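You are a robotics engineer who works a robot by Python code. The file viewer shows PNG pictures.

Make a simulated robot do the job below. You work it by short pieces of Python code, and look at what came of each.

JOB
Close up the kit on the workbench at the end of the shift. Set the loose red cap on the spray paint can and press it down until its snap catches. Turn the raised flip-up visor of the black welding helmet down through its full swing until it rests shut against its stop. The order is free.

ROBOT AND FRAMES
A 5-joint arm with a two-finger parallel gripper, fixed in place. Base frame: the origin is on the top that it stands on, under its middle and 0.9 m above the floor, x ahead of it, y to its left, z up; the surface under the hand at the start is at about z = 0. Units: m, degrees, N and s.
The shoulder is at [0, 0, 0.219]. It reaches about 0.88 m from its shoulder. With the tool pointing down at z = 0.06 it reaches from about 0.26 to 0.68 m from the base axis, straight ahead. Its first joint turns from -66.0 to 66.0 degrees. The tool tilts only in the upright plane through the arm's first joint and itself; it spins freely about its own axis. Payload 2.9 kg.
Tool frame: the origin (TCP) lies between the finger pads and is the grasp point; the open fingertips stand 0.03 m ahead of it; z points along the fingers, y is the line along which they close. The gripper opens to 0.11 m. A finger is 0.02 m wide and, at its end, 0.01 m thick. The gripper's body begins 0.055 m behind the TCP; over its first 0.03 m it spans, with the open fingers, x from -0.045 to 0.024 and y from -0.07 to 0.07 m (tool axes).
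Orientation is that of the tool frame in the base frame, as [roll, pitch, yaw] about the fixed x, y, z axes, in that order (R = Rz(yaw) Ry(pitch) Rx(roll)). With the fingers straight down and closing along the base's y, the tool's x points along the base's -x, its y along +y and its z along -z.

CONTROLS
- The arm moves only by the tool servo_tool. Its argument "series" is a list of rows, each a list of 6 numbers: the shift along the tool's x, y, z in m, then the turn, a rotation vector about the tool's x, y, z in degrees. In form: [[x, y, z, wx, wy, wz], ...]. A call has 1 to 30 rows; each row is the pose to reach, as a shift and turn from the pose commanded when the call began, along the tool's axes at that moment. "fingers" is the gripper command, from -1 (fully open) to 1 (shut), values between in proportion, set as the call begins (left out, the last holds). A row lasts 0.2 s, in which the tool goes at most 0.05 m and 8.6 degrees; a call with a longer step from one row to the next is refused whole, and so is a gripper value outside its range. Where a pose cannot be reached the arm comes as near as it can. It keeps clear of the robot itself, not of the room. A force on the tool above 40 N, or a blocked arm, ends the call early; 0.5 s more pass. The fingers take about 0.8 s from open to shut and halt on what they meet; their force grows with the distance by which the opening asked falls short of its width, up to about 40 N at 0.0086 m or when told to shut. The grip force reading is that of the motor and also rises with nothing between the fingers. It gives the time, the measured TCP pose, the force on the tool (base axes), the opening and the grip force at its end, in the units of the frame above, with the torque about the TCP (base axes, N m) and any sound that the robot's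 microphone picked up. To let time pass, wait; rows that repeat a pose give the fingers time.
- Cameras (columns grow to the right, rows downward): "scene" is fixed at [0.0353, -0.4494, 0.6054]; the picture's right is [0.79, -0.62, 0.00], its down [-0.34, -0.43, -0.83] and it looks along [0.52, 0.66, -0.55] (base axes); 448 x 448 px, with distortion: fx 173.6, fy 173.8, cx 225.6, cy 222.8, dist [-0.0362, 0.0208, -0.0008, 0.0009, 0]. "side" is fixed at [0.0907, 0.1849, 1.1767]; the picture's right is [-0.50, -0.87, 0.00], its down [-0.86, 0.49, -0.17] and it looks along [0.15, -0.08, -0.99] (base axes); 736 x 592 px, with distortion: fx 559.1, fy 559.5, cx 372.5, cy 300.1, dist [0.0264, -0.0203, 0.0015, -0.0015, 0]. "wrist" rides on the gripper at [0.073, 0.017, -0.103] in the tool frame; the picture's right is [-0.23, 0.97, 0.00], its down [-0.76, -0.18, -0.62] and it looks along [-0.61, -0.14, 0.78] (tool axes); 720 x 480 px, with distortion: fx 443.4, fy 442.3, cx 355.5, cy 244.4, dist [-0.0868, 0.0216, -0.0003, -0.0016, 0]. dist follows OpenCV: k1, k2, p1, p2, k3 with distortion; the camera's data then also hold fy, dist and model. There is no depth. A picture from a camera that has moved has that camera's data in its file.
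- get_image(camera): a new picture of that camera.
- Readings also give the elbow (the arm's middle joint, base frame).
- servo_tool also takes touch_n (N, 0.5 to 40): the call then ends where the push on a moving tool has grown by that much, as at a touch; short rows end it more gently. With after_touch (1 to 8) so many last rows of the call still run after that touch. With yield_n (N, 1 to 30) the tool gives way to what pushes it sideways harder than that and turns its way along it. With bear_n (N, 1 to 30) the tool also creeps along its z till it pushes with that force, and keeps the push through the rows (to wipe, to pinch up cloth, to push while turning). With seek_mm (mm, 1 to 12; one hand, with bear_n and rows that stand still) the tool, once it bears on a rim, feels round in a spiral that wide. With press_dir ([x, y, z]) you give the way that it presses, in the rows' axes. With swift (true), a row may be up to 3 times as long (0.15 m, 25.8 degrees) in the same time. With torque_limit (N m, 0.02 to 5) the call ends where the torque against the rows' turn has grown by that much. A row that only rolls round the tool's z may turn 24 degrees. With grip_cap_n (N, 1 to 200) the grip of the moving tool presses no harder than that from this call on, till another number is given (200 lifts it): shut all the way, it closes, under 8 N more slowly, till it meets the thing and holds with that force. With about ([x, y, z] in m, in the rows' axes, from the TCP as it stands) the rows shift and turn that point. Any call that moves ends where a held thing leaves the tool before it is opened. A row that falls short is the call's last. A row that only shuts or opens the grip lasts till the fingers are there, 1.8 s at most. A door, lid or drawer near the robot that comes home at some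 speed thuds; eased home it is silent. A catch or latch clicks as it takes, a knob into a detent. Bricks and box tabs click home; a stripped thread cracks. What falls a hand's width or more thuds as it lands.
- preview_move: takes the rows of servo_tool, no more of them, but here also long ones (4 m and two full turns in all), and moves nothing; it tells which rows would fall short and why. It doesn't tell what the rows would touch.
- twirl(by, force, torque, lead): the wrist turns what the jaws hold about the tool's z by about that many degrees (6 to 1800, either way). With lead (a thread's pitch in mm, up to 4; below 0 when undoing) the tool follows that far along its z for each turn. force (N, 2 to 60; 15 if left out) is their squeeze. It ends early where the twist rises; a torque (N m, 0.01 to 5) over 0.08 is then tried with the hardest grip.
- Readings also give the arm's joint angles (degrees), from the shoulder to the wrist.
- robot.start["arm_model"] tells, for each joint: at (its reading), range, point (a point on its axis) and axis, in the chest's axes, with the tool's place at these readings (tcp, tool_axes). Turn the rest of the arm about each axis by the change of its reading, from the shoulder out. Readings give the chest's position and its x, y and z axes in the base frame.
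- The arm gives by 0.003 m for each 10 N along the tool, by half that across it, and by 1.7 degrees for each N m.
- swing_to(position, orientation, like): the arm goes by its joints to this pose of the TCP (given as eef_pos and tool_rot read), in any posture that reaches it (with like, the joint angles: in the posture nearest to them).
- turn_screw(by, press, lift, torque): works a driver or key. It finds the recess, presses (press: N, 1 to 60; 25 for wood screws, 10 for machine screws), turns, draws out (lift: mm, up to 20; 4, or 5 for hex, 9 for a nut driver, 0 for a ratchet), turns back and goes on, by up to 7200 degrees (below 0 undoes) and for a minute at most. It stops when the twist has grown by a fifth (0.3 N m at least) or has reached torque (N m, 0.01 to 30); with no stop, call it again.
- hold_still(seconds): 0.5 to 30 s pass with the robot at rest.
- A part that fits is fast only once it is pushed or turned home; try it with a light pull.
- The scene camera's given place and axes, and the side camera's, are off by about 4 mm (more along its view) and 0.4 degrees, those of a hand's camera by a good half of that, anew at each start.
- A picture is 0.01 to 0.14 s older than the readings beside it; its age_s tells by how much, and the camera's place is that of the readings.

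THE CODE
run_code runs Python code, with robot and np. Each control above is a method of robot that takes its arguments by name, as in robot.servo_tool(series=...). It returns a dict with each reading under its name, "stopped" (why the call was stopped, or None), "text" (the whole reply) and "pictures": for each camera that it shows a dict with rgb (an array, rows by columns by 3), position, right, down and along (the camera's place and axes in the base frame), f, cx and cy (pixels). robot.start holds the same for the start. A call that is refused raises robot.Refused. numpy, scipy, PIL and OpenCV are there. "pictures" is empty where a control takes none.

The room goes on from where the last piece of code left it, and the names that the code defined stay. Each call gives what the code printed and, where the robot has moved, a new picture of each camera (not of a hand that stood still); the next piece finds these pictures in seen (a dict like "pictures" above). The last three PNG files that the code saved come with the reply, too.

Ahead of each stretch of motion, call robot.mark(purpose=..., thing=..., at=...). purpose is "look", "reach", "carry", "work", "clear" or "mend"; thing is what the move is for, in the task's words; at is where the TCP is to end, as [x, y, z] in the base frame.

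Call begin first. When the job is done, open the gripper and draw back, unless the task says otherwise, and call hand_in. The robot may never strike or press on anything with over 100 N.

Request:
begin()

```text
The code runs in /workdir/runs/start0.
clock: 0.0
eef_pos: [0.2352, 0.2116, 0.4847]
tool_rot: [180.0, 0.1, -179.9]
wrist_force: [0.2, -0.3, 0.4]
ft_torque: [0.02, 0.02, -0.02]
grip_width: 0.1099
grasp_force: 0.0
joint angles: [-42.0, -4.9, 0.0, 78.2, 0.0, 106.6, 42.0]
elbow: [0.0004, 0.0001, 0.5612]
chest position: [0.0001, 0.0006, 0.2201]
chest axes: [[1.0, -0.0004, 0.0], [0.0004, 1.0, 0.0], [0.0, 0.0, 1.0]]
at 0 s; pictures: scene, wrist, side
```

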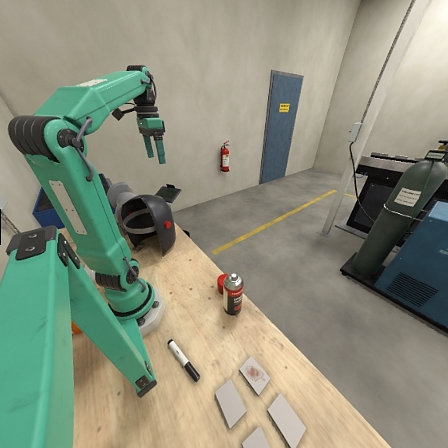

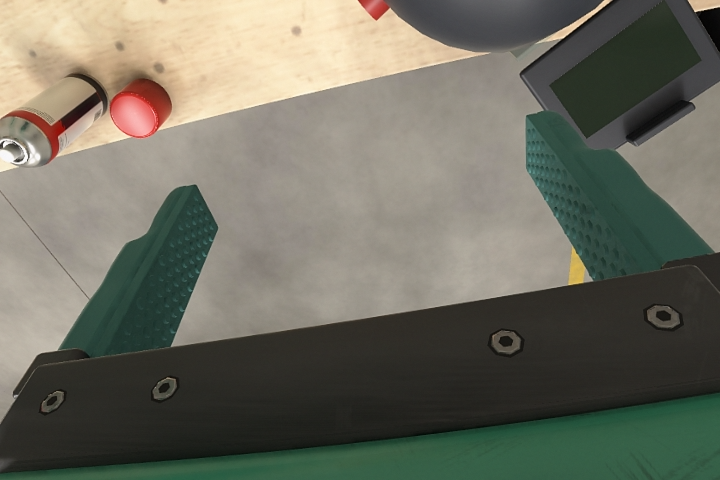

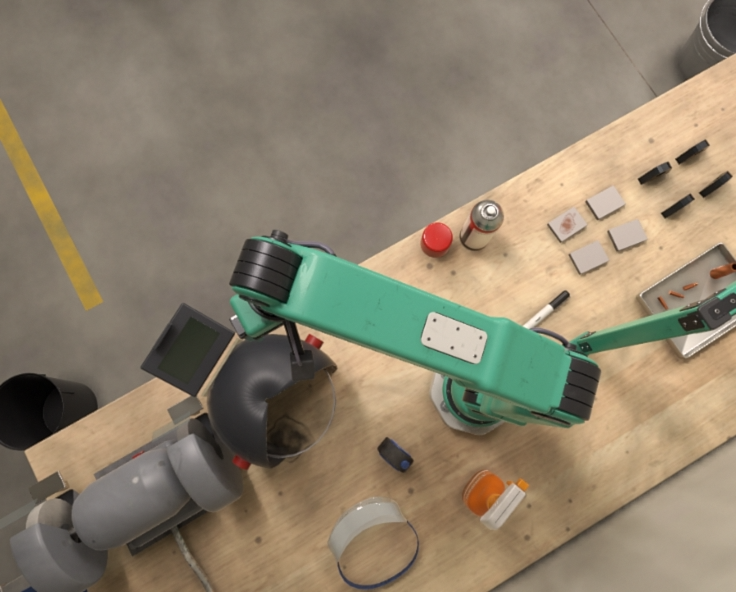

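```python
import cv2, json
from PIL import Image
s=robot.start
for k,v in s.items():
    if k!='pictures': print(k, v)
for c,p in s['pictures'].items():
    print(c,{k:(v if k!='rgb' else v.shape) for k,v in p.items()})
def crop(p,x0,y0,x1,y1,sc,name):
    im=Image.fromarray(p['rgb'] if isinstance(p,dict) else p).crop((x0,y0,x1,y1)).resize((int((x1-x0)*sc),int((y1-y0)*sc)),Image.BICUBIC); im.save(name)
P0=s['pictures']
crop(P0['scene'],90,150,260,330,6,'a.png')
crop(P0['side'],120,270,360,490,4.5,'b.png')
crop(P0['side'],400,180,530,280,8,'c.png')
```

```text
stopped None
text clock: 0.0
eef_pos: [0.2352, 0.2116, 0.4847]
tool_rot: [180.0, 0.1, -179.9]
wrist_force: [0.2, -0.3, 0.4]
ft_torque: [0.02, 0.02, -0.02]
grip_width: 0.1099
grasp_force: 0.0
joint angles: [-42.0, -4.9, 0.0, 78.2, 0.0, 106.6, 42.0]
elbow: [0.0004, 0.0001, 0.5612]
chest position: [0.0001, 0.0006, 0.2201]
chest axes: [[1.0, -0.0004, 0.0], [0.0004, 1.0, 0.0], [0.0, 0.0, 1.0]]
clock 0.0
eef_pos [0.2352, 0.2116, 0.4847]
tool_rot [180.0, 0.1, -179.9]
wrist_force [0.2, -0.3, 0.4]
ft_torque [0.02, 0.02, -0.02]
grip_width 0.1099
grasp_force 0.0
joint angles [-42.0, -4.9, 0.0, 78.2, 0.0, 106.6, 42.0]
elbow [0.0004, 0.0001, 0.5612]
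chest position [0.0001, 0.0006, 0.2201]
chest axes [[1.0, -0.0004, 0.0], [0.0004, 1.0, 0.0], [0.0, 0.0, 1.0]]
arm_model {'at': [-42.01, -4.88, 0.0, 78.23, 0.0, 106.65, 42.03], 'range': [[-64.0, 64.0], [-84.0, 118.0], [0.0, 0.0], [2.0, 147.0], [0.0, 0.0], [-107.0, 124.0], [-172.0, 172.0]], 'point': [[0.0, 0.0, -0.119], [0.0, 0.0, 0.0], [-0.0064, -0.0058, 0.1016], [0.0001, 0.0001, 0.3413], [0.0713, 0.0642, 0.4003], [0.2359, 0.2125, 0.4665], [0.2359, 0.2125, 0.4005]], 'axis': [[0.0, 0.0, -1.0], [-0.6692, 0.743, 0.0], [0.0, 0.0, 0.0], [-0.6692, 0.743, 0.0], [0.0, 0.0, 0.0], [-0.6692, 0.743, 0.0], [-0.0001, -0.0001, -1.0]], 'slides': [False, False, False, False, False, False, False], 'tcp': [0.2359, 0.2125, 0.2655], 'tool_axes': [[-1.0, 0.0004, 0.0001], [0.0004, 1.0, -0.0001], [-0.0001, -0.0001, -1.0]]}
scene {'position': array([ 0.0353, -0.4494,  0.6054]), 'right': array([ 0.7861, -0.6181,  0.    ]), 'down': array([-0.3416, -0.4345, -0.8334]), 'along': array([ 0.5152,  0.6551, -0.5527]), 'f': 173.6, 'cx': 225.6, 'cy': 222.8, 'fy': 173.8, 'dist': array([-0.0362,  0.0208, -0.0008,  0.0009,  0.    ]), 'model': 'radial', 'age_s': 0.023, 'rgb': (448, 448, 3)}
wrist {'position': array([0.1627, 0.2297, 0.5867]), 'right': array([ 2.275e-01,  9.738e-01, -5.000e-04]), 'down': array([ 0.7612, -0.1776,  0.6237]), 'along': array([ 0.6072, -0.1423, -0.7817]), 'f': 443.4, 'cx': 355.5, 'cy': 244.4, 'fy': 442.3, 'dist': array([-0.0868,  0.0216, -0.0003, -0.0016,  0.    ]), 'model': 'radial', 'age_s': 0.052, 'rgb': (480, 720, 3)}
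side {'position': array([0.0907, 0.1849, 1.1767]), 'right': array([-0.4963, -0.8682,  0.    ]), 'down': array([-0.8555,  0.489 , -0.1703]), 'along': array([ 0.1479, -0.0845, -0.9854]), 'f': 559.1, 'cx': 372.5, 'cy': 300.1, 'fy': 559.5, 'dist': array([ 0.0264, -0.0203,  0.0015, -0.0015,  0.    ]), 'model': 'radial', 'age_s': 0.03, 'rgb': (592, 736, 3)}
at 0 s; pictures: a.png, b.png, c.png
```

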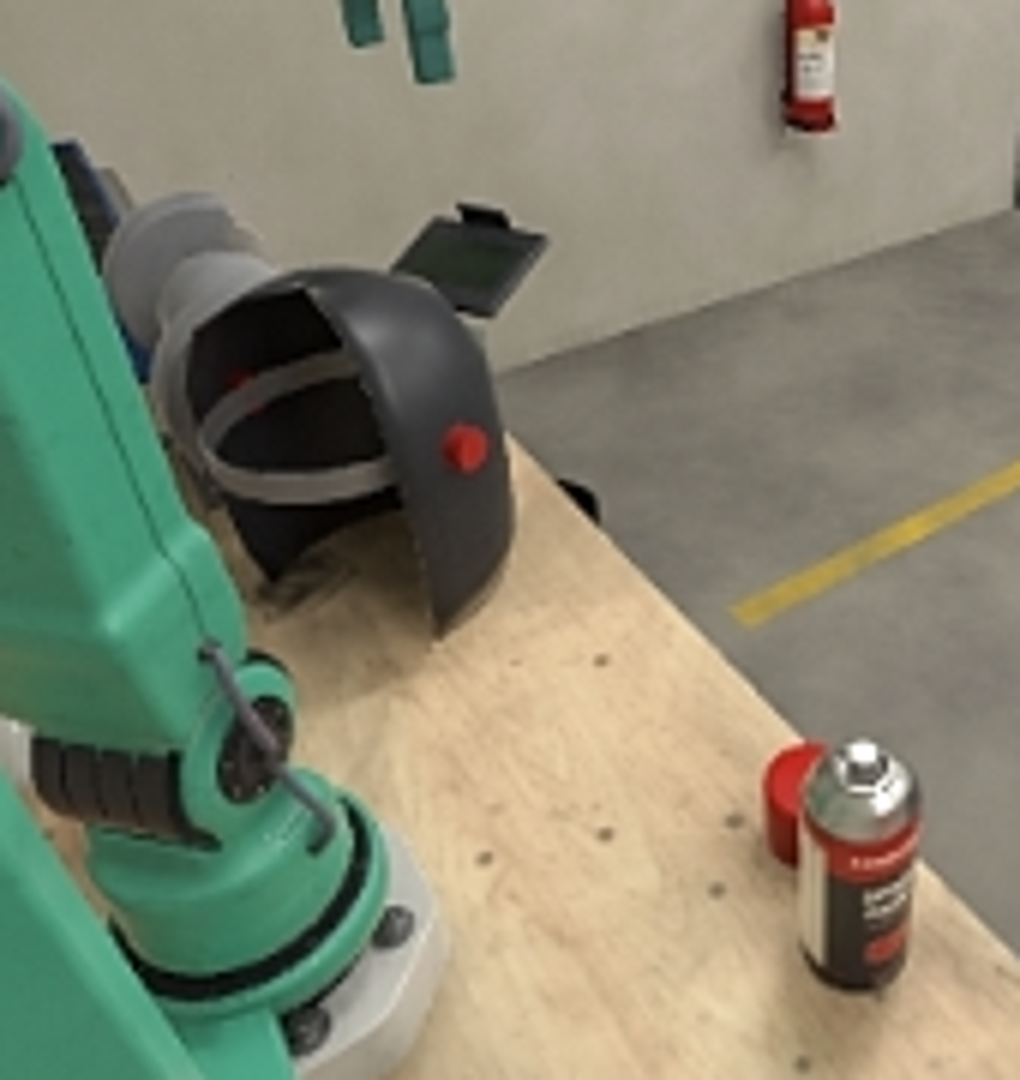

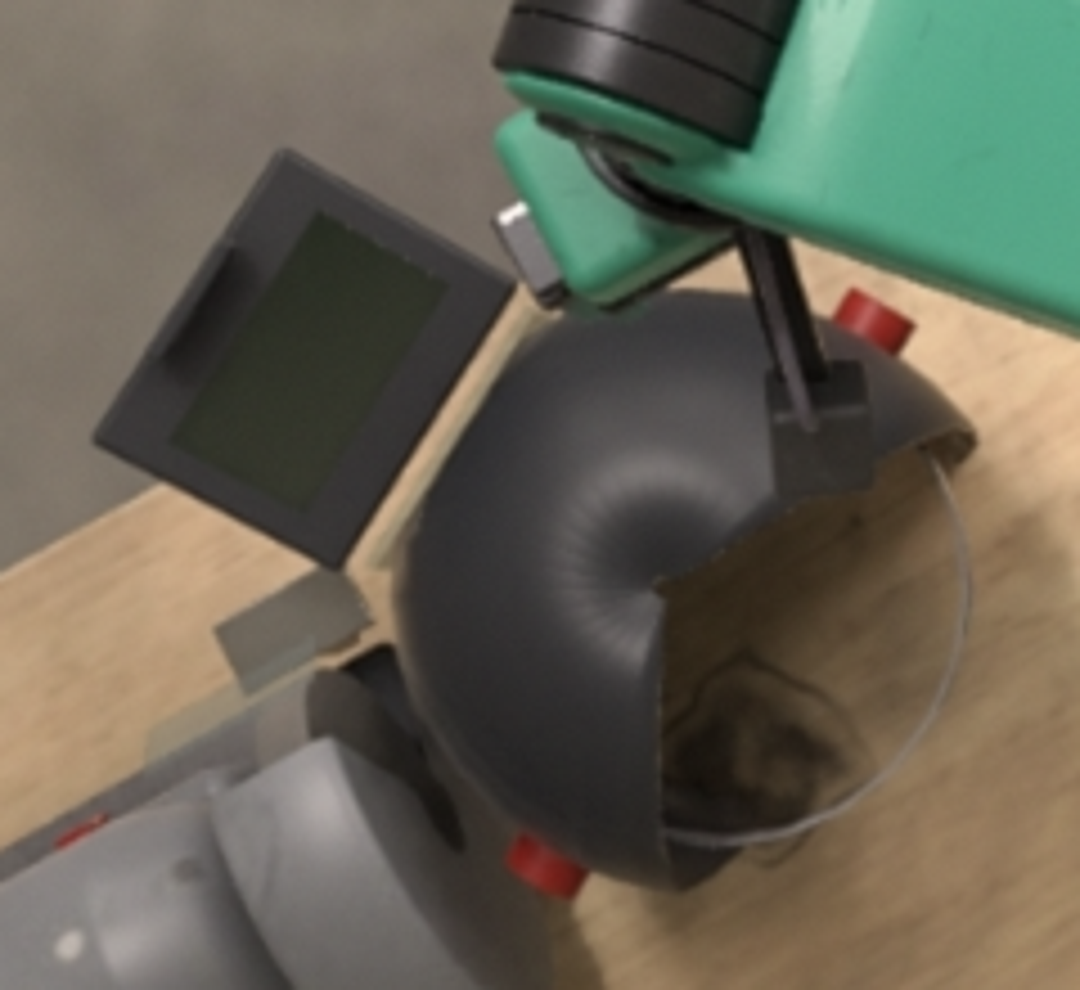

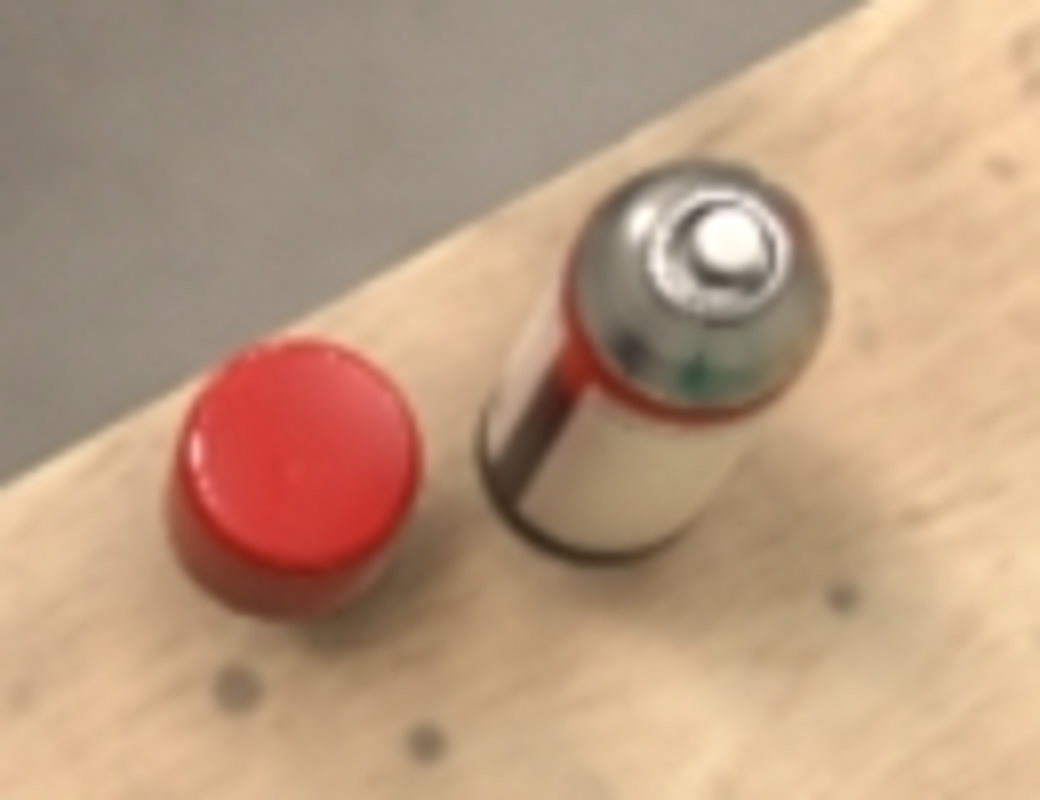

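```python
from scipy.spatial.transform import Rotation as Rot
from scipy.optimize import least_squares
np.set_printoptions(precision=4,suppress=True)
def K(p): return np.array([[p['f'],0,p['cx']],[0,p['fy'],p['cy']],[0,0,1.]])
def Rc(p): return np.array([p['right'],p['down'],p['along']])
def ray(p,u,v):
    x=cv2.undistortPointsIter(np.array([[[u,v]]],float),K(p),np.array(p['dist'],float),None,None,(3,100,1e-9))[0,0]
    d=Rc(p).T@np.array([x[0],x[1],1]); return np.array(p['position']),d/np.linalg.norm(d)
def proj(p,X):
    X=np.atleast_2d(np.array(X,float)); Xc=(X-p['position'])@Rc(p).T
    return cv2.projectPoints(Xc,np.zeros(3),np.zeros(3),K(p),np.array(p['dist'],float))[0].reshape(-1,2)
def onz(p,u,v,z):
    o,d=ray(p,u,v); return o+d*(z-o[2])/d[2]
def tri(obs):
    A=np.zeros((3,3));b=np.zeros(3)
    for p,u,v in obs:
        o,d=ray(p,u,v);M=np.eye(3)-np.outer(d,d);A+=M;b+=M@o
    X=np.linalg.solve(A,b)
    r=least_squares(lambda X:np.concatenate([proj(p,X)[0]-[u,v] for p,u,v in obs]),X)
    return r.x,r.fun.round(1)
def uc(x0,y0,sc): return lambda u,v:(x0+(u+.5)/sc-.5,y0+(v+.5)/sc-.5)
crop(P0['wrist'],480,0,720,180,4.5,'a.png')
crop(P0['wrist'],0,50,200,190,5.5,'b.png')
crop(P0['scene'],145,175,195,215,20,'c.png')
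```

```text
at 0 s; pictures: a.png, b.png, c.png
```

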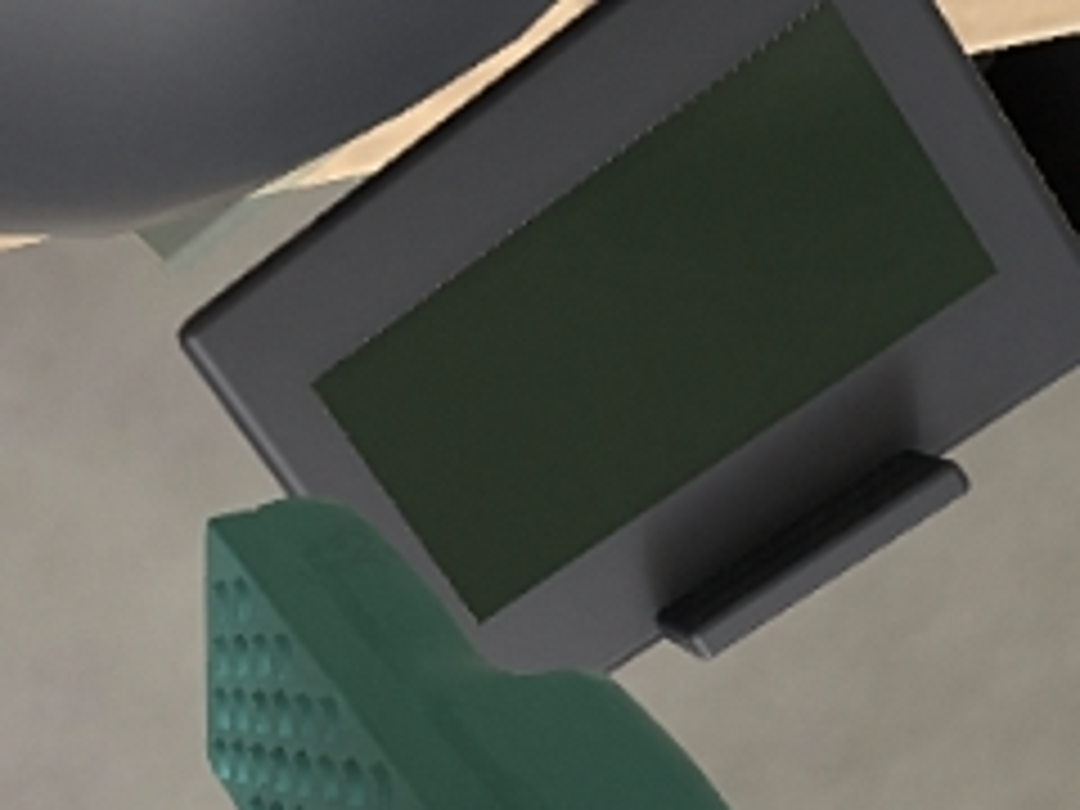

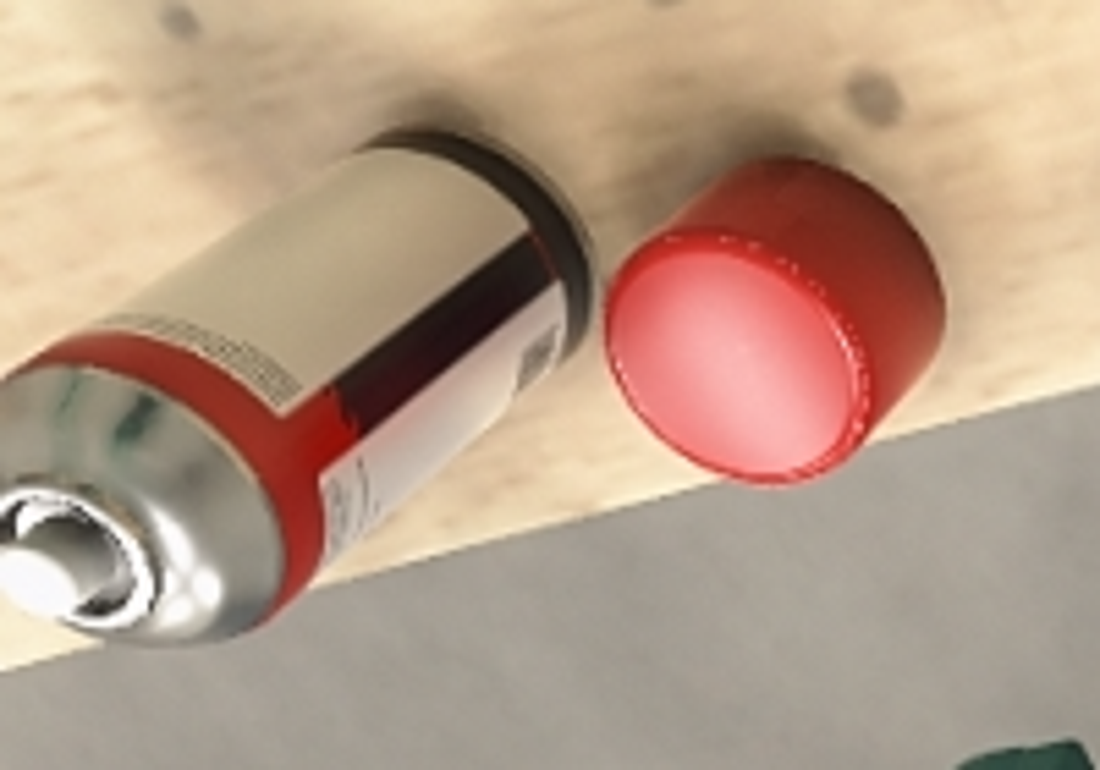

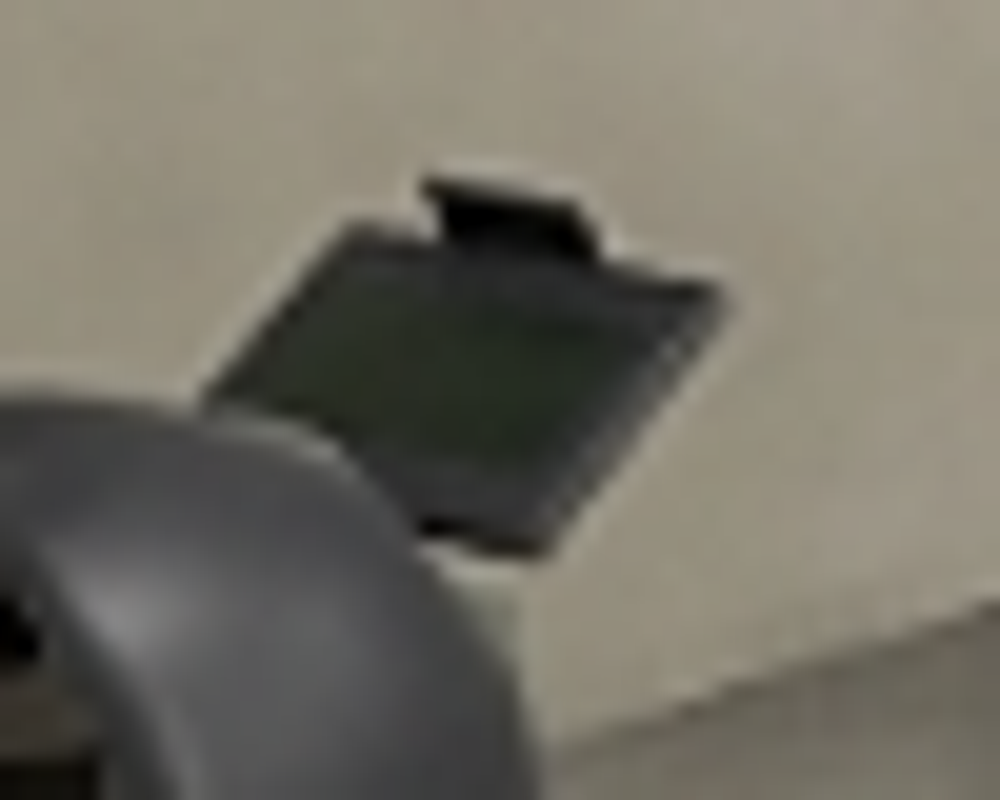

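```python
S,W,C=P0['side'],P0['wrist'],P0['scene']
sb=uc(120,270,4.5); wa=uc(480,0,4.5); cc=uc(145,175,20); ca=uc(90,150,6); sc_=uc(400,180,8); wb=uc(0,50,5.5)
pts={
'glass hr':[(S,*sb(447,285)),(W,*wa(311,385))],
'glass tr':[(S,*sb(318,210)),(W,*wa(481,624))],
'glass tl':[(S,*sb(172,440)),(W,*wa(998,270))],
'glass hl':[(S,*sb(300,512)),(W,*wa(828,-3))],
'frame hr':[(S,*sb(516,285)),(W,*wa(182,335)),(C,*cc(540,548))],
'frame tr':[(S,*sb(283,150)),(C,*cc(722,288))],
'frame tl':[(S,*sb(93,440)),(C,*cc(350,225))],
'tab r':[(S,*sb(232,248)),(W,*wa(700,648)),(C,*cc(580,203))],
'tab l':[(S,*sb(160,358)),(W,*wa(962,472)),(C,*cc(422,178))],
'knob r':[(S,*sb(885,305)),(C,*ca(467,450))],
'apex':[(S,*sb(657,585)),(C,*ca(303,287))],
'cap top':[(S,*sc_(302,455)),(W,*wb(735,358))],
'nozzle':[(S,*sc_(727,237)),(W,*wb(30,582)),(C,*ca(863,752))],
'knot1':[(S,*sc_(237,688)),(W,*wb(874,97)),(C,*ca(736,821))],
'knot2':[(S,*sc_(841,597)),(W,*wb(180,20)),(C,*ca(803,1063))],
'clear lens':[(S,*sb(535,312)),(W,*wa(168,270))],
}
T={}
for k,o in pts.items():
    T[k],r=tri(o); print(k,T[k],r)
print('knob l',onz(S,*sb(535,880),T['knob r'][2]))
for k in 'hr','tr','tl','hl': print(k)
a=T['glass tr']-T['glass hr'];b=T['glass tl']-T['glass hl'];h=T['glass tl']-T['glass tr']
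print(a,b,h,np.linalg.norm(a),np.linalg.norm(h))
crop(P0['side'],170,310,270,430,9,'a.png')
crop(P0['scene'],205,260,260,325,15,'b.png')
crop(P0['wrist'],340,0,620,100,4,'c.png')
```

```text
glass hr [0.314  0.3576 0.2279] [ 0.1 -0.4  0.1 -0.2]
glass tr [0.3568 0.3821 0.251 ] [ 0.1 -0.2  0.1 -0.1]
glass tl [0.3066 0.4651 0.2535] [-0.  -0.1  0.  -0. ]
glass hl [0.2645 0.4439 0.2275] [ 0.1  0.4 -0.   0.2]
frame hr [0.3054 0.3383 0.2128] [-0.5 -0.7 -0.2 -0.4 -0.3 -0.4]
frame tr [0.3852 0.385  0.2445] [ 0.   0.   0.1 -0. ]
frame tl [0.3231 0.4928 0.2441] [-0.  -0.  -0.1  0. ]
tab r [0.3548 0.4099 0.2758] [-0.7 -1.3 -0.2 -0.7 -1.1 -1.4]
tab l [0.3302 0.4499 0.2766] [-0.7 -0.2 -0.4 -0.3 -0.6 -1.4]
knob r [0.2325 0.2207 0.1675] [ 0.1  0.4  0.9 -0.4]
apex [0.1707 0.3333 0.2777] [ 0.1  0.2  0.5 -0.2]
cap top [ 0.3076 -0.0961  0.0511] [0.6 0.7 0.2 0.4]
nozzle [ 0.2788 -0.1805  0.1756] [ 1.9  0.4  0.7 -0.   0.3 -1.3]
knot1 [ 0.2711 -0.0624 -0.0048] [ 1.   0.4  0.5  0.1  0.3 -0.6]
knot2 [ 0.2102 -0.2178 -0.0035] [ 1.5  0.7  0.5  0.1  0.6 -0.9]
clear lens [0.2907 0.3346 0.2189] [ 0.2 -0.7  0.2 -0.3]
knob l [0.1055 0.444  0.1675]
hr
tr
tl
hl
[0.0428 0.0246 0.023 ] [0.0422 0.0212 0.026 ] [-0.0502  0.083   0.0025] 0.05448085829348279 0.09701419397764725
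at 0 s; pictures: a.png, b.png, c.png
```

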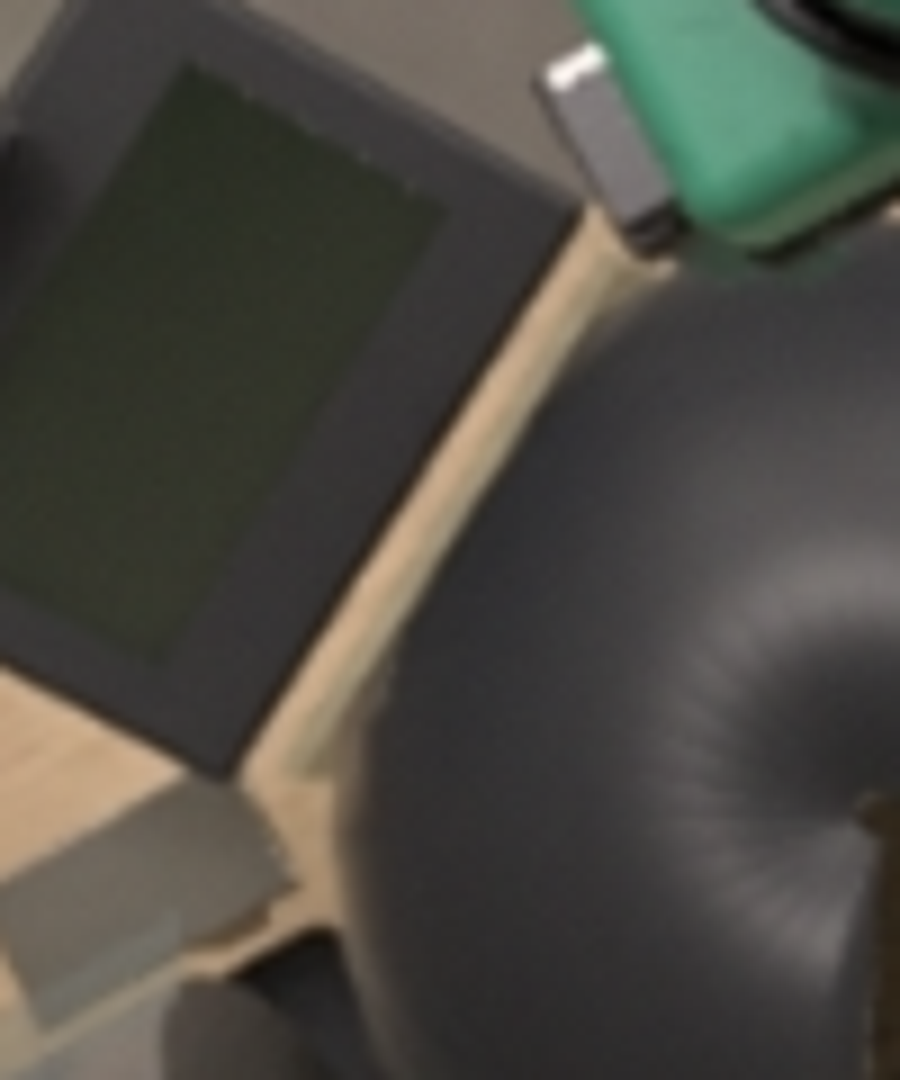

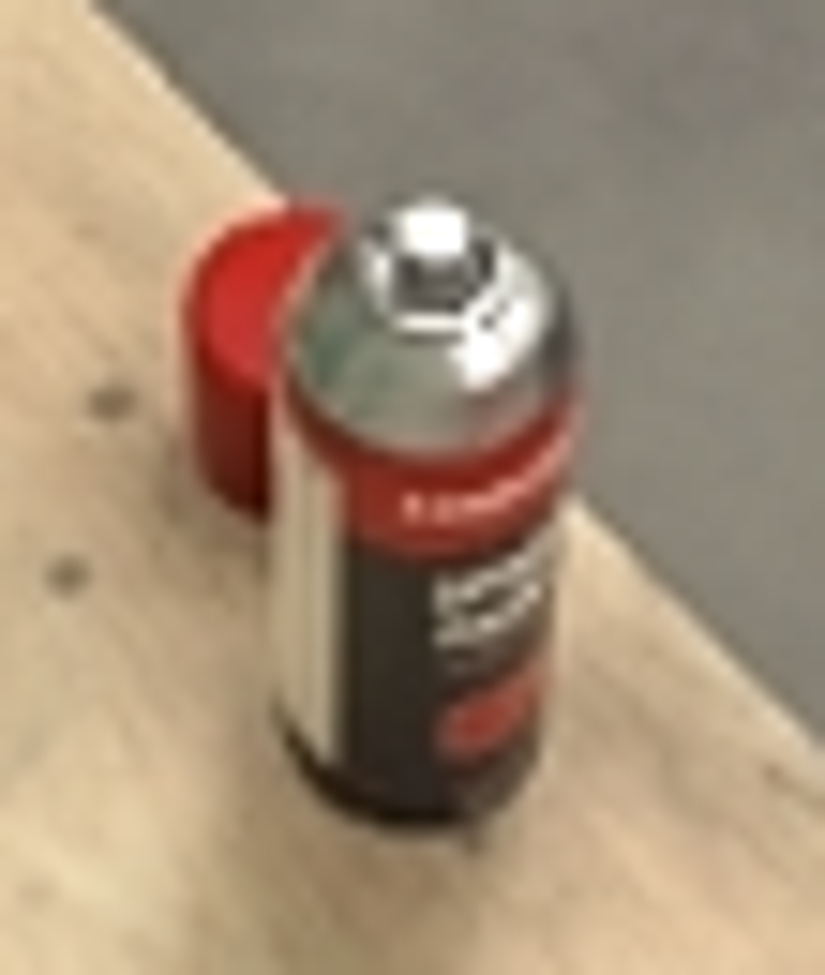

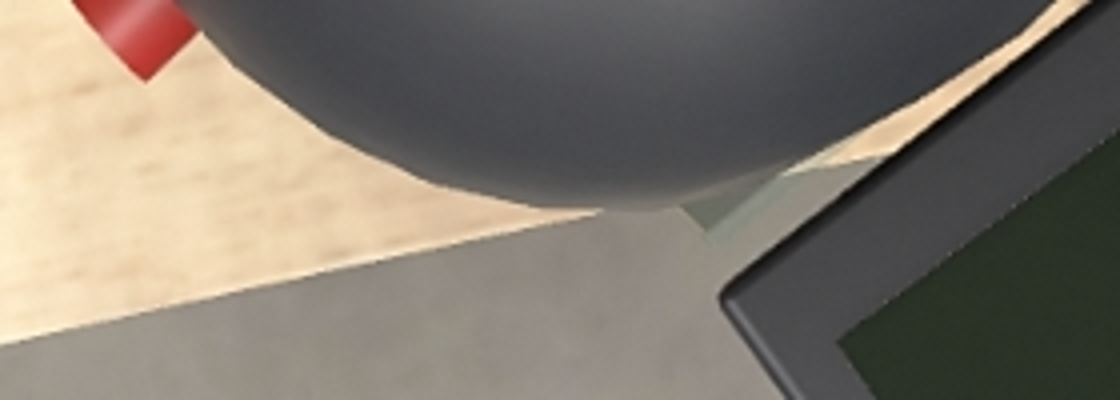

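```python
from scipy.interpolate import CubicSpline, PchipInterpolator
def Rtool(pos,tilt,xaz):
    # tilt>0: fingers point back toward the base; xaz: azimuth of the plane holding tool x (tool y is square to it)
    a=np.arctan2(pos[1],pos[0]); r=np.array([np.cos(a),np.sin(a),0]); t=np.radians(tilt)
    z=-np.cos(t)*np.array([0,0,1.])-np.sin(t)*r
    b=np.radians(xaz); y0=np.array([np.sin(b),-np.cos(b),0])
    x=np.cross(y0,z); x/=np.linalg.norm(x); y=np.cross(z,x)
    return np.column_stack([x,y,z])
def meas(r): return np.array(r['eef_pos']),Rot.from_euler('xyz',r['tool_rot'],degrees=True).as_matrix()
cmd=[np.array([0.2357,0.2123,0.4845]),Rtool([0.2357,0.2123],0,180)]
state=np.array([0.2357,0.2123,0.4845,0,180.])
def rows_of(states,base=None):
    p0,R0=base or cmd; out=[]
    for s_ in states:
        R=Rtool(s_[:3],s_[3],s_[4])
        out.append([float(v) for v in np.r_[R0.T@(s_[:3]-p0),Rot.from_matrix(R0.T@R).as_rotvec(degrees=True)]])
    return out
def bez(ctrl,n,ease=True):
    from math import comb
    ctrl=np.array(ctrl,float);m=len(ctrl)-1
    u=np.linspace(0,1,400);B=np.array([comb(m,i)*u**i*(1-u)**(m-i) for i in range(m+1)]).T@ctrl
    d=np.diff(B,axis=0);L=np.r_[0,np.cumsum(np.sqrt((d[:,:3]**2).sum(1)+((d[:,3:]*0.004)**2).sum(1)))];L/=L[-1]
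    t=np.arange(1,n+1)/n
    if ease: t=0.25*t+0.75*(1-np.cos(np.pi*t))/2
    return np.array([[np.interp(tt,L,B[:,j]) for j in range(5)] for tt in t])
def steps(rows):
    a=np.array([[0]*6]+rows);R=Rot.from_rotvec(a[:,3:],degrees=True)
    return np.linalg.norm(np.diff(a[:,:3],axis=0),axis=1).max(),np.degrees((R[:-1].inv()*R[1:]).magnitude()).max()
LOG=[]
def go(states,**kw):
    global cmd,state,last
    r=robot.servo_tool(series=rows_of(states),**kw); last=r; LOG.append(r)
    if r['stopped']:
        cmd=list(meas(r)); i=np.argmin(np.linalg.norm(np.array(states)[:,:3]-cmd[0],axis=1)); state=np.r_[cmd[0],states[i][3:]]
    else:
        state=np.array(states[-1]); cmd=[state[:3].copy(),Rtool(state[:3],*state[3:])]
    print(r['text']); print('aim',np.array(states[-1]),'stopped',r['stopped'])
    return r
n=np.array([np.cos(np.radians(30)),np.sin(np.radians(30)),0]); h=np.array([-n[1],n[0],0]); Z=np.array([0,0,1.])
surf=np.array([0.274,0.392,0.214])+0.063*(np.cos(np.radians(22))*n+np.sin(np.radians(22))*Z)
R=Rtool(surf,-12,210); pre=surf-R[:,2]*(0.03+0.045)
print(surf,pre)
path=bez([state,np.r_[(pre-R[:,2]*0.08)-[0.005,0.02,0],-9,204],np.r_[pre,-12,210]],11)
rows=rows_of(path);print(steps(rows));pv=robot.preview_move(series=rows);print(pv['text'])
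robot.mark(purpose='reach',thing='flip-up visor of the black welding helmet',at=[float(v) for v in pre])
r=go(path,fingers=1)
```

```text
[0.3246 0.4212 0.2376] [0.3151 0.4089 0.311 ]
(np.float64(0.03570919696584171), np.float64(4.392853586562805))
every row is in reach
clock: 2.8
eef_pos: [0.3148, 0.4082, 0.3098]
tool_rot: [175.4, 11.1, -150.1]
wrist_force: [-0.9, -0.1, 0.1]
ft_torque: [-0.01, 0.01, -0.03]
grip_width: 0.0
grasp_force: 28.1
joint angles: [-52.4, 18.2, 0.0, 81.0, 0.0, 68.8, 22.1]
elbow: [0.0802, 0.1049, 0.5346]
joints allow a turn about the tool's z of: [150.0, -190.0]
chest position: [0.0001, 0.0006, 0.2201]
chest axes: [[1.0, 0.0, 0.0], [0.0, 1.0, 0.0], [0.0, 0.0, 1.0]]
aim [  0.3151   0.4089   0.311  -12.     210.    ] stopped None
at 3 s; pictures: scene, wrist, side
```

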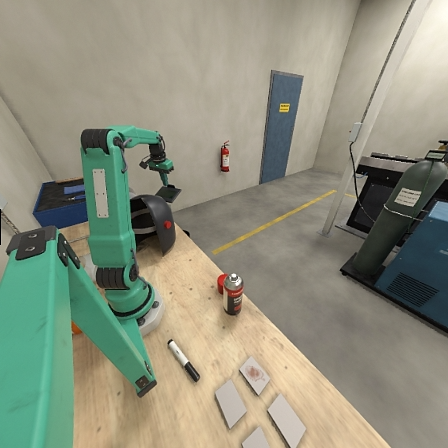

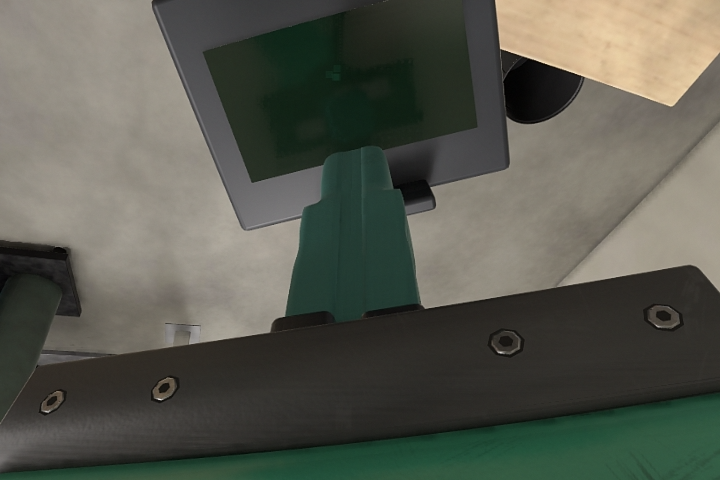

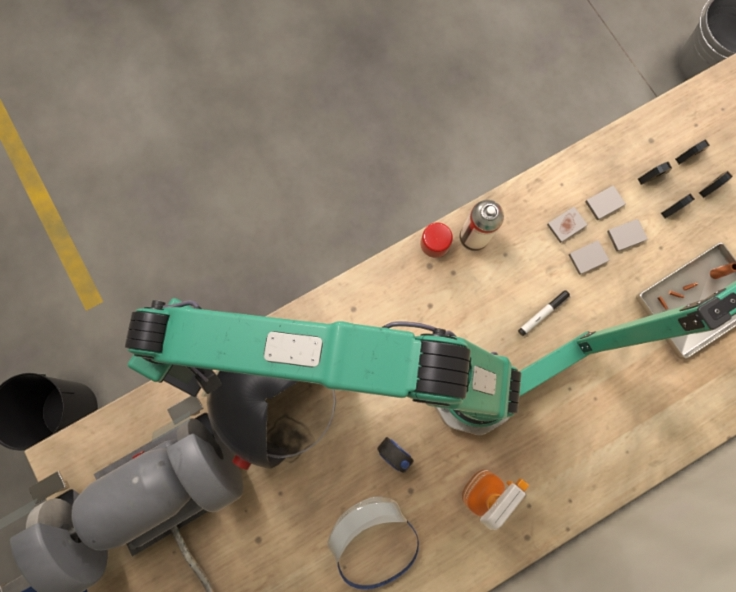

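```python
P1=dict(seen);W1=P1['wrist']
print({k:v for k,v in W1.items() if k!='rgb'})
g=lambda p,ga=0.6:(255*(p['rgb']/255.)**ga).astype(np.uint8)
crop(g(W1),140,0,340,250,4,'a.png')
crop(g(W1),330,0,530,250,4,'b.png')
crop(P1['scene'],130,140,200,230,11,'c.png')
for k in T: print(k,proj(W1,T[k]))
```

```text
{'position': array([0.2318, 0.3711, 0.3985]), 'right': array([-0.3032,  0.9454,  0.1191]), 'down': array([0.6598, 0.1181, 0.742 ]), 'along': array([ 0.6875,  0.3036, -0.6597]), 'f': 443.4, 'cx': 355.5, 'cy': 244.4, 'fy': 442.3, 'dist': array([-0.0868,  0.0216, -0.0003, -0.0016,  0.    ]), 'model': 'radial', 'age_s': 0.028}
glass hr [[203.0314  51.0157]]
glass tr [[248.9786 183.9304]]
glass tl [[477.1926 127.3017]]
glass hl [[459.9527 -18.2324]]
frame hr [[157.9344   1.6274]]
frame tr [[247.3475 220.5623]]
frame tl [[505.1322 157.9853]]
tab r [[317.4498 231.1581]]
tab l [[432.7699 202.9591]]
knob r [[-490.9536 -690.0967]]
apex [[ -7808.0286 -34304.2354]]
cap top [[-8681.8783 -4436.1364]]
nozzle [[-2.9290e+09 -1.0368e+09]]
knot1 [[-3910.3355 -2690.978 ]]
knot2 [[-747131.962  -475991.3882]]
clear lens [[144.3463 -36.7658]]
at 3 s; pictures: a.png, b.png, c.png
```

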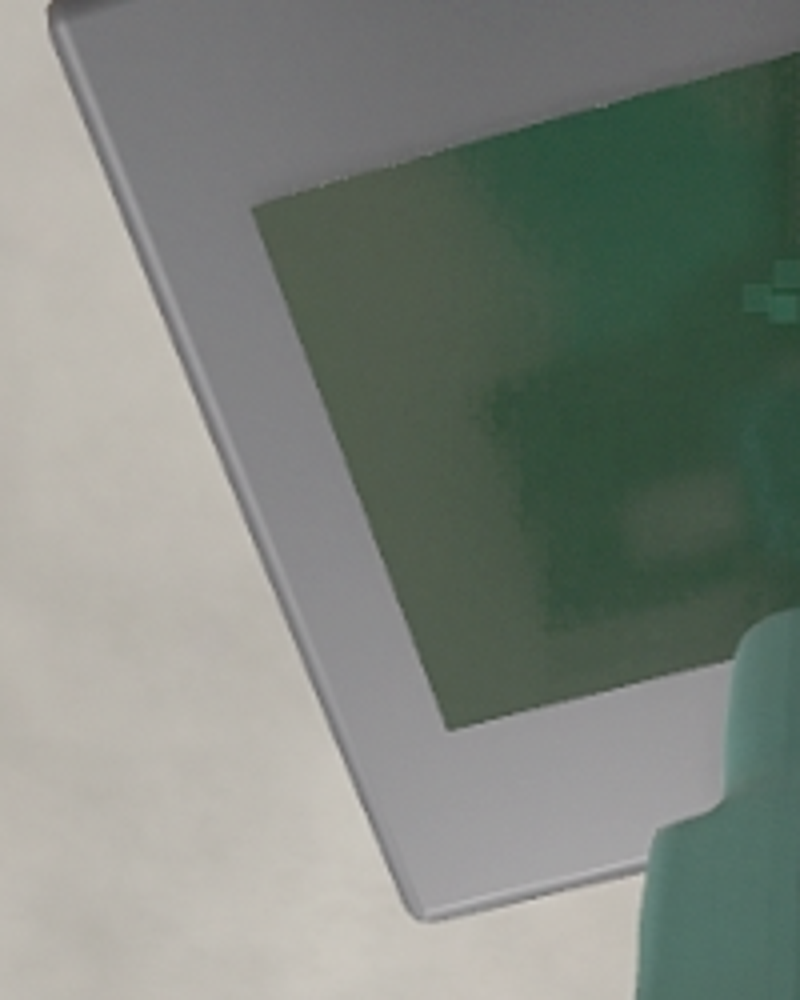

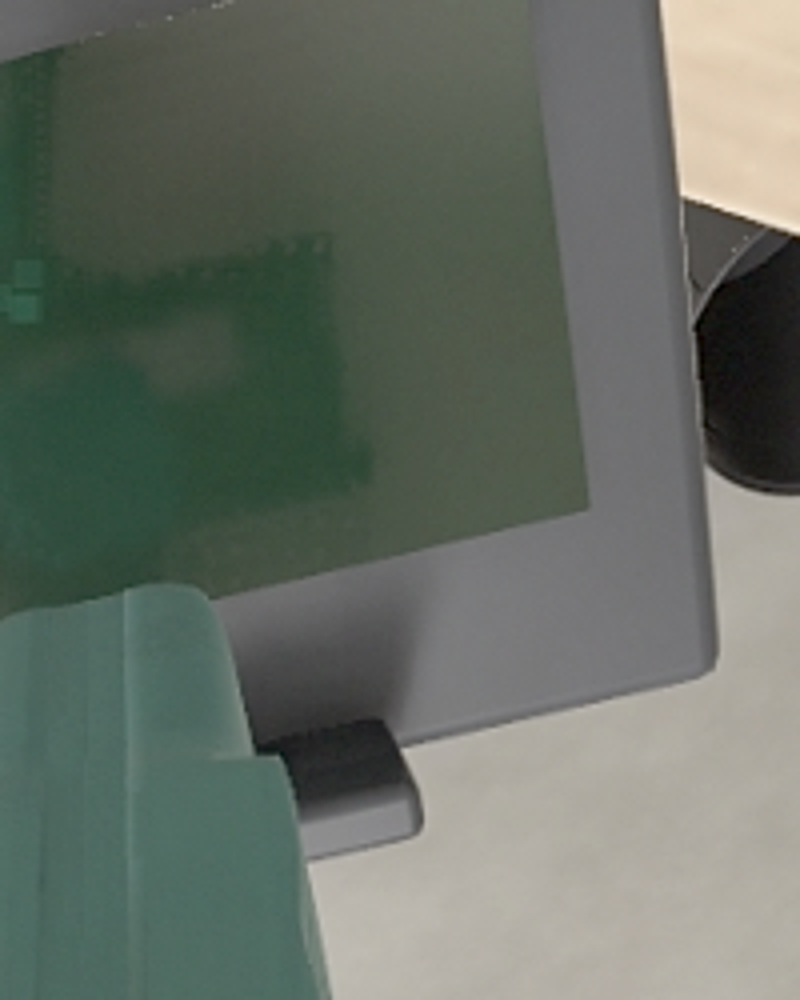

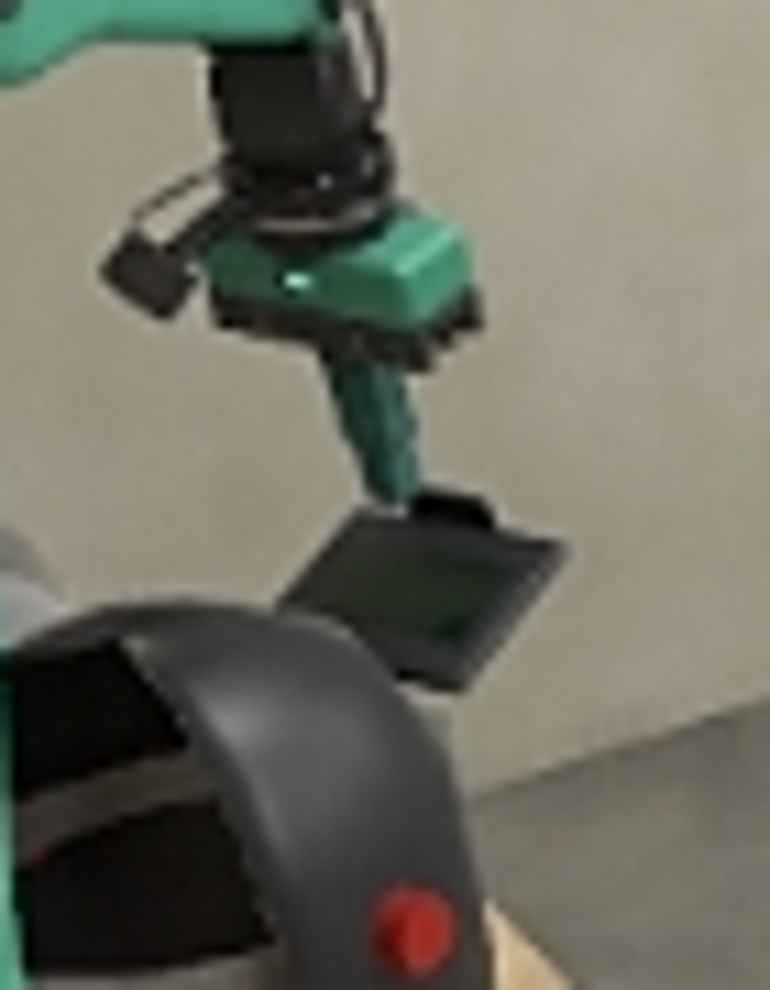

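```python
w1a=uc(140,0,4);w1b=uc(330,0,4)
pts['glass hr'].append((W1,*w1a(251,207)));pts['glass tr'].append((W1,*w1a(448,732)));pts['glass tl'].append((W1,*w1b(590,510)))
pts['frame hr'].append((W1,*w1a(48,25)));pts['frame tr'].append((W1,*w1a(413,925)));pts['frame tl'].append((W1,*w1b(719,672)))
pts['tab l'].append((W1,*w1b(420,812)))
for k in list(pts)[:9]:
    T[k],r_=tri(pts[k]); print(k,T[k],r_)
def vm(x):
    O=x[:3];ps,el=np.radians(x[3:5]);L,Wd,g0,g1,gw,tl,th,tw=x[5:13]
    n=np.array([np.cos(ps),np.sin(ps),0]);h=np.array([-n[1],n[0],0]);u=np.cos(el)*n+np.sin(el)*Z;w=-np.sin(el)*n+np.cos(el)*Z
    return {'glass hr':O+g0*u-gw*h,'glass tr':O+g1*u-gw*h,'glass tl':O+g1*u+gw*h,'glass hl':O+g0*u+gw*h,'frame hr':O-Wd*h,'frame hl':O+Wd*h,'frame tr':O+L*u-Wd*h,'frame tl':O+L*u+Wd*h,'tab r':O+tl*u+th*w-tw*h,'tab l':O+tl*u+th*w+tw*h}
pts['frame hl']=[(S,*sb(335,570))]
def res(x):
    m=vm(x);return np.concatenate([proj(p,m[k])[0]-[u,v] for k in m for p,u,v in pts[k]])
f=least_squares(res,[0.274,0.392,0.214,30,22,0.097,0.0625,0.02,0.075,0.048,0.09,0.025,0.023]);print(f.x,f.fun.round(1));VX=f.x
# clear lens corner: wrist ray against candidate planes
O=VX[:3]
o,d=ray(W,*wa(168,272))
for hh in(-0.05,-0.055,-0.0575,-0.06,-0.0625):
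    X=o+d*((hh-(o-O)@h)/(d@h));print(hh,(X-O)@n,X[2],proj(C,X),proj(S,X), proj(S,X-2*hh*h))
print(cc(520,590),uc(170,310,9)(335,775),uc(170,310,9)(285,770))
print('helmet centre rel',(T['apex']-O)@n,(T['apex']-O)@h)
```

```text
glass hr [0.3139 0.3574 0.2286] [ 0.2 -0.5  0.2 -0.   0.  -0.1]
glass tr [0.3581 0.3833 0.2483] [-0.4 -0.3  0.1 -0.3 -0.1  0. ]
glass tl [0.3067 0.4651 0.2534] [-0.  -0.1 -0.1 -0.1  0.   0. ]
glass hl [0.2645 0.4439 0.2275] [ 0.1  0.4 -0.   0.2]
frame hr [0.3051 0.3371 0.218 ] [-0.6 -1.2  0.2  1.5 -0.5 -1.3  0.2 -0.9]
frame tr [0.3834 0.383  0.2532] [-0.2 -0.5 -0.3 -1.4 -0.  -0.2]
frame tl [0.3215 0.4901 0.2538] [-0.5 -0.4 -0.5 -1.4 -0.1 -0.2]
tab r [0.3548 0.4099 0.2758] [-0.7 -1.3 -0.2 -0.7 -1.1 -1.4]
tab l [0.3306 0.4509 0.2757] [-1.1 -0.1  0.2 -0.5 -0.5 -1.3 -0.5 -0.1]
[ 0.2731  0.3908  0.2207 29.9857 20.1982  0.097   0.0617  0.0202  0.0756
  0.0496  0.0947  0.0224  0.0236] [ 0.2 -0.6 -0.2  0.1  0.1 -0.1 -0.5 -0.8 -0.7  0.2 -0.2 -0.1 -1.6 -0.2
 -0.7  0.4  0.2 -0.5  0.3  0.1 -0.7  0.7 -0.8 -0.7  1.6  1.1 -0.8 -1.7
 -0.2 -1.2 -0.7 -0.7 -0.2 -0.3 -0.4 -1.5 -0.2  0.3 -0.3 -0.2 -0.6 -1.5
  0.2 -0.5 -1.  -1.1  0.1 -1.3 -1.  -1.2 -1.6 -0.2  0.2 -0.3 -0.4 -1.1
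 -0.  -0.3]
-0.05 0.036772275832372844 0.10811626019058995 [[176.564  215.4916]] [[228.301  334.5813]] [[199.3302 380.3342]]
-0.055 0.005788303433601142 0.1777526215242583 [[171.7786 207.0374]] [[234.5592 336.5824]] [[200.4679 390.6312]]
-0.0575 -0.009703682765784757 0.2125708021910926 [[169.1279 202.3474]] [[238.0295 337.6924]] [[201.1003 396.3671]]
-0.06 -0.025195668965170604 0.24738898285792676 [[166.2801 197.3031]] [[241.7615 338.8864]] [[201.7817 402.5564]]
-0.0625 -0.040687655164556503 0.282207163524761 [[163.2123 191.8634]] [[245.7861 340.1742]] [[202.5179 409.2554]]
(170.525, 204.025) (206.77777777777777, 395.6666666666667) (201.22222222222223, 395.1111111111111)
helmet centre rel -0.11744001607687121 0.0013467822638044485
at 3 s; pictures: none, as the robot has not moved
```

```python
def uw(el):
    e=np.radians(el);return np.cos(e)*n+np.sin(e)*Z,-np.sin(e)*n+np.cos(e)*Z
TH=0.004; H=O-TH*uw(20.2)[1]; print(H)
tipc=np.array([[sx*0.009,sy*0.008,0] for sx in(-1,1) for sy in(-1,1)])
def push_state(el,rho=0.068,gap=0):
    u,w=uw(el);tilt=np.interp(el,[-90,20.2],[25,-11]);p=H+rho*u
    for _ in range(5):
        R=Rtool(p,tilt,210);low=((tipc@R.T)@w).min()
        p=H+rho*u+(TH+gap-low)*w-0.03*R[:,2]
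    return np.r_[p,tilt,210]
a0=push_state(20.2,0.066,0.0)
path=[state+(a0-state)*t for t in(0.25,0.5,0.75,1)]+[push_state(e) for e in np.linspace(15,-50,14)]
rows=rows_of(path);print(steps(rows));print(robot.preview_move(series=rows_of(path+[push_state(e) for e in(-70,-90,-95)]))['text'])
robot.mark(purpose='work',thing='flip-up visor of the black welding helmet',at=[float(v) for v in path[-1][:3]])
r=go(path,touch_n=5)
```

```text
[0.2743 0.3915 0.217 ]
(np.float64(0.009412741213639724), np.float64(1.7022247037456675))
every row is in reach
clock: 7.9
eef_pos: [0.3235, 0.4228, 0.2014]
tool_rot: [-175.4, -11.2, -150.2]
wrist_force: [0.1, 0.3, -0.2]
ft_torque: [0.0, -0.01, 0.01]
grip_width: 0.0
grasp_force: 28.4
joint angles: [-52.6, 39.6, 0.0, 66.3, 0.0, 86.2, 22.3]
elbow: [0.1466, 0.1886, 0.4641]
joints allow a turn about the tool's z of: [150.0, -190.0]
chest position: [0.0001, 0.0006, 0.2201]
chest axes: [[1.0, 0.0, 0.0], [0.0, 1.0, 0.0], [0.0, 0.0, 1.0]]
aim [  0.3226   0.4222   0.2008  11.9328 210.    ] stopped None
at 8 s; pictures: scene, wrist, side
```

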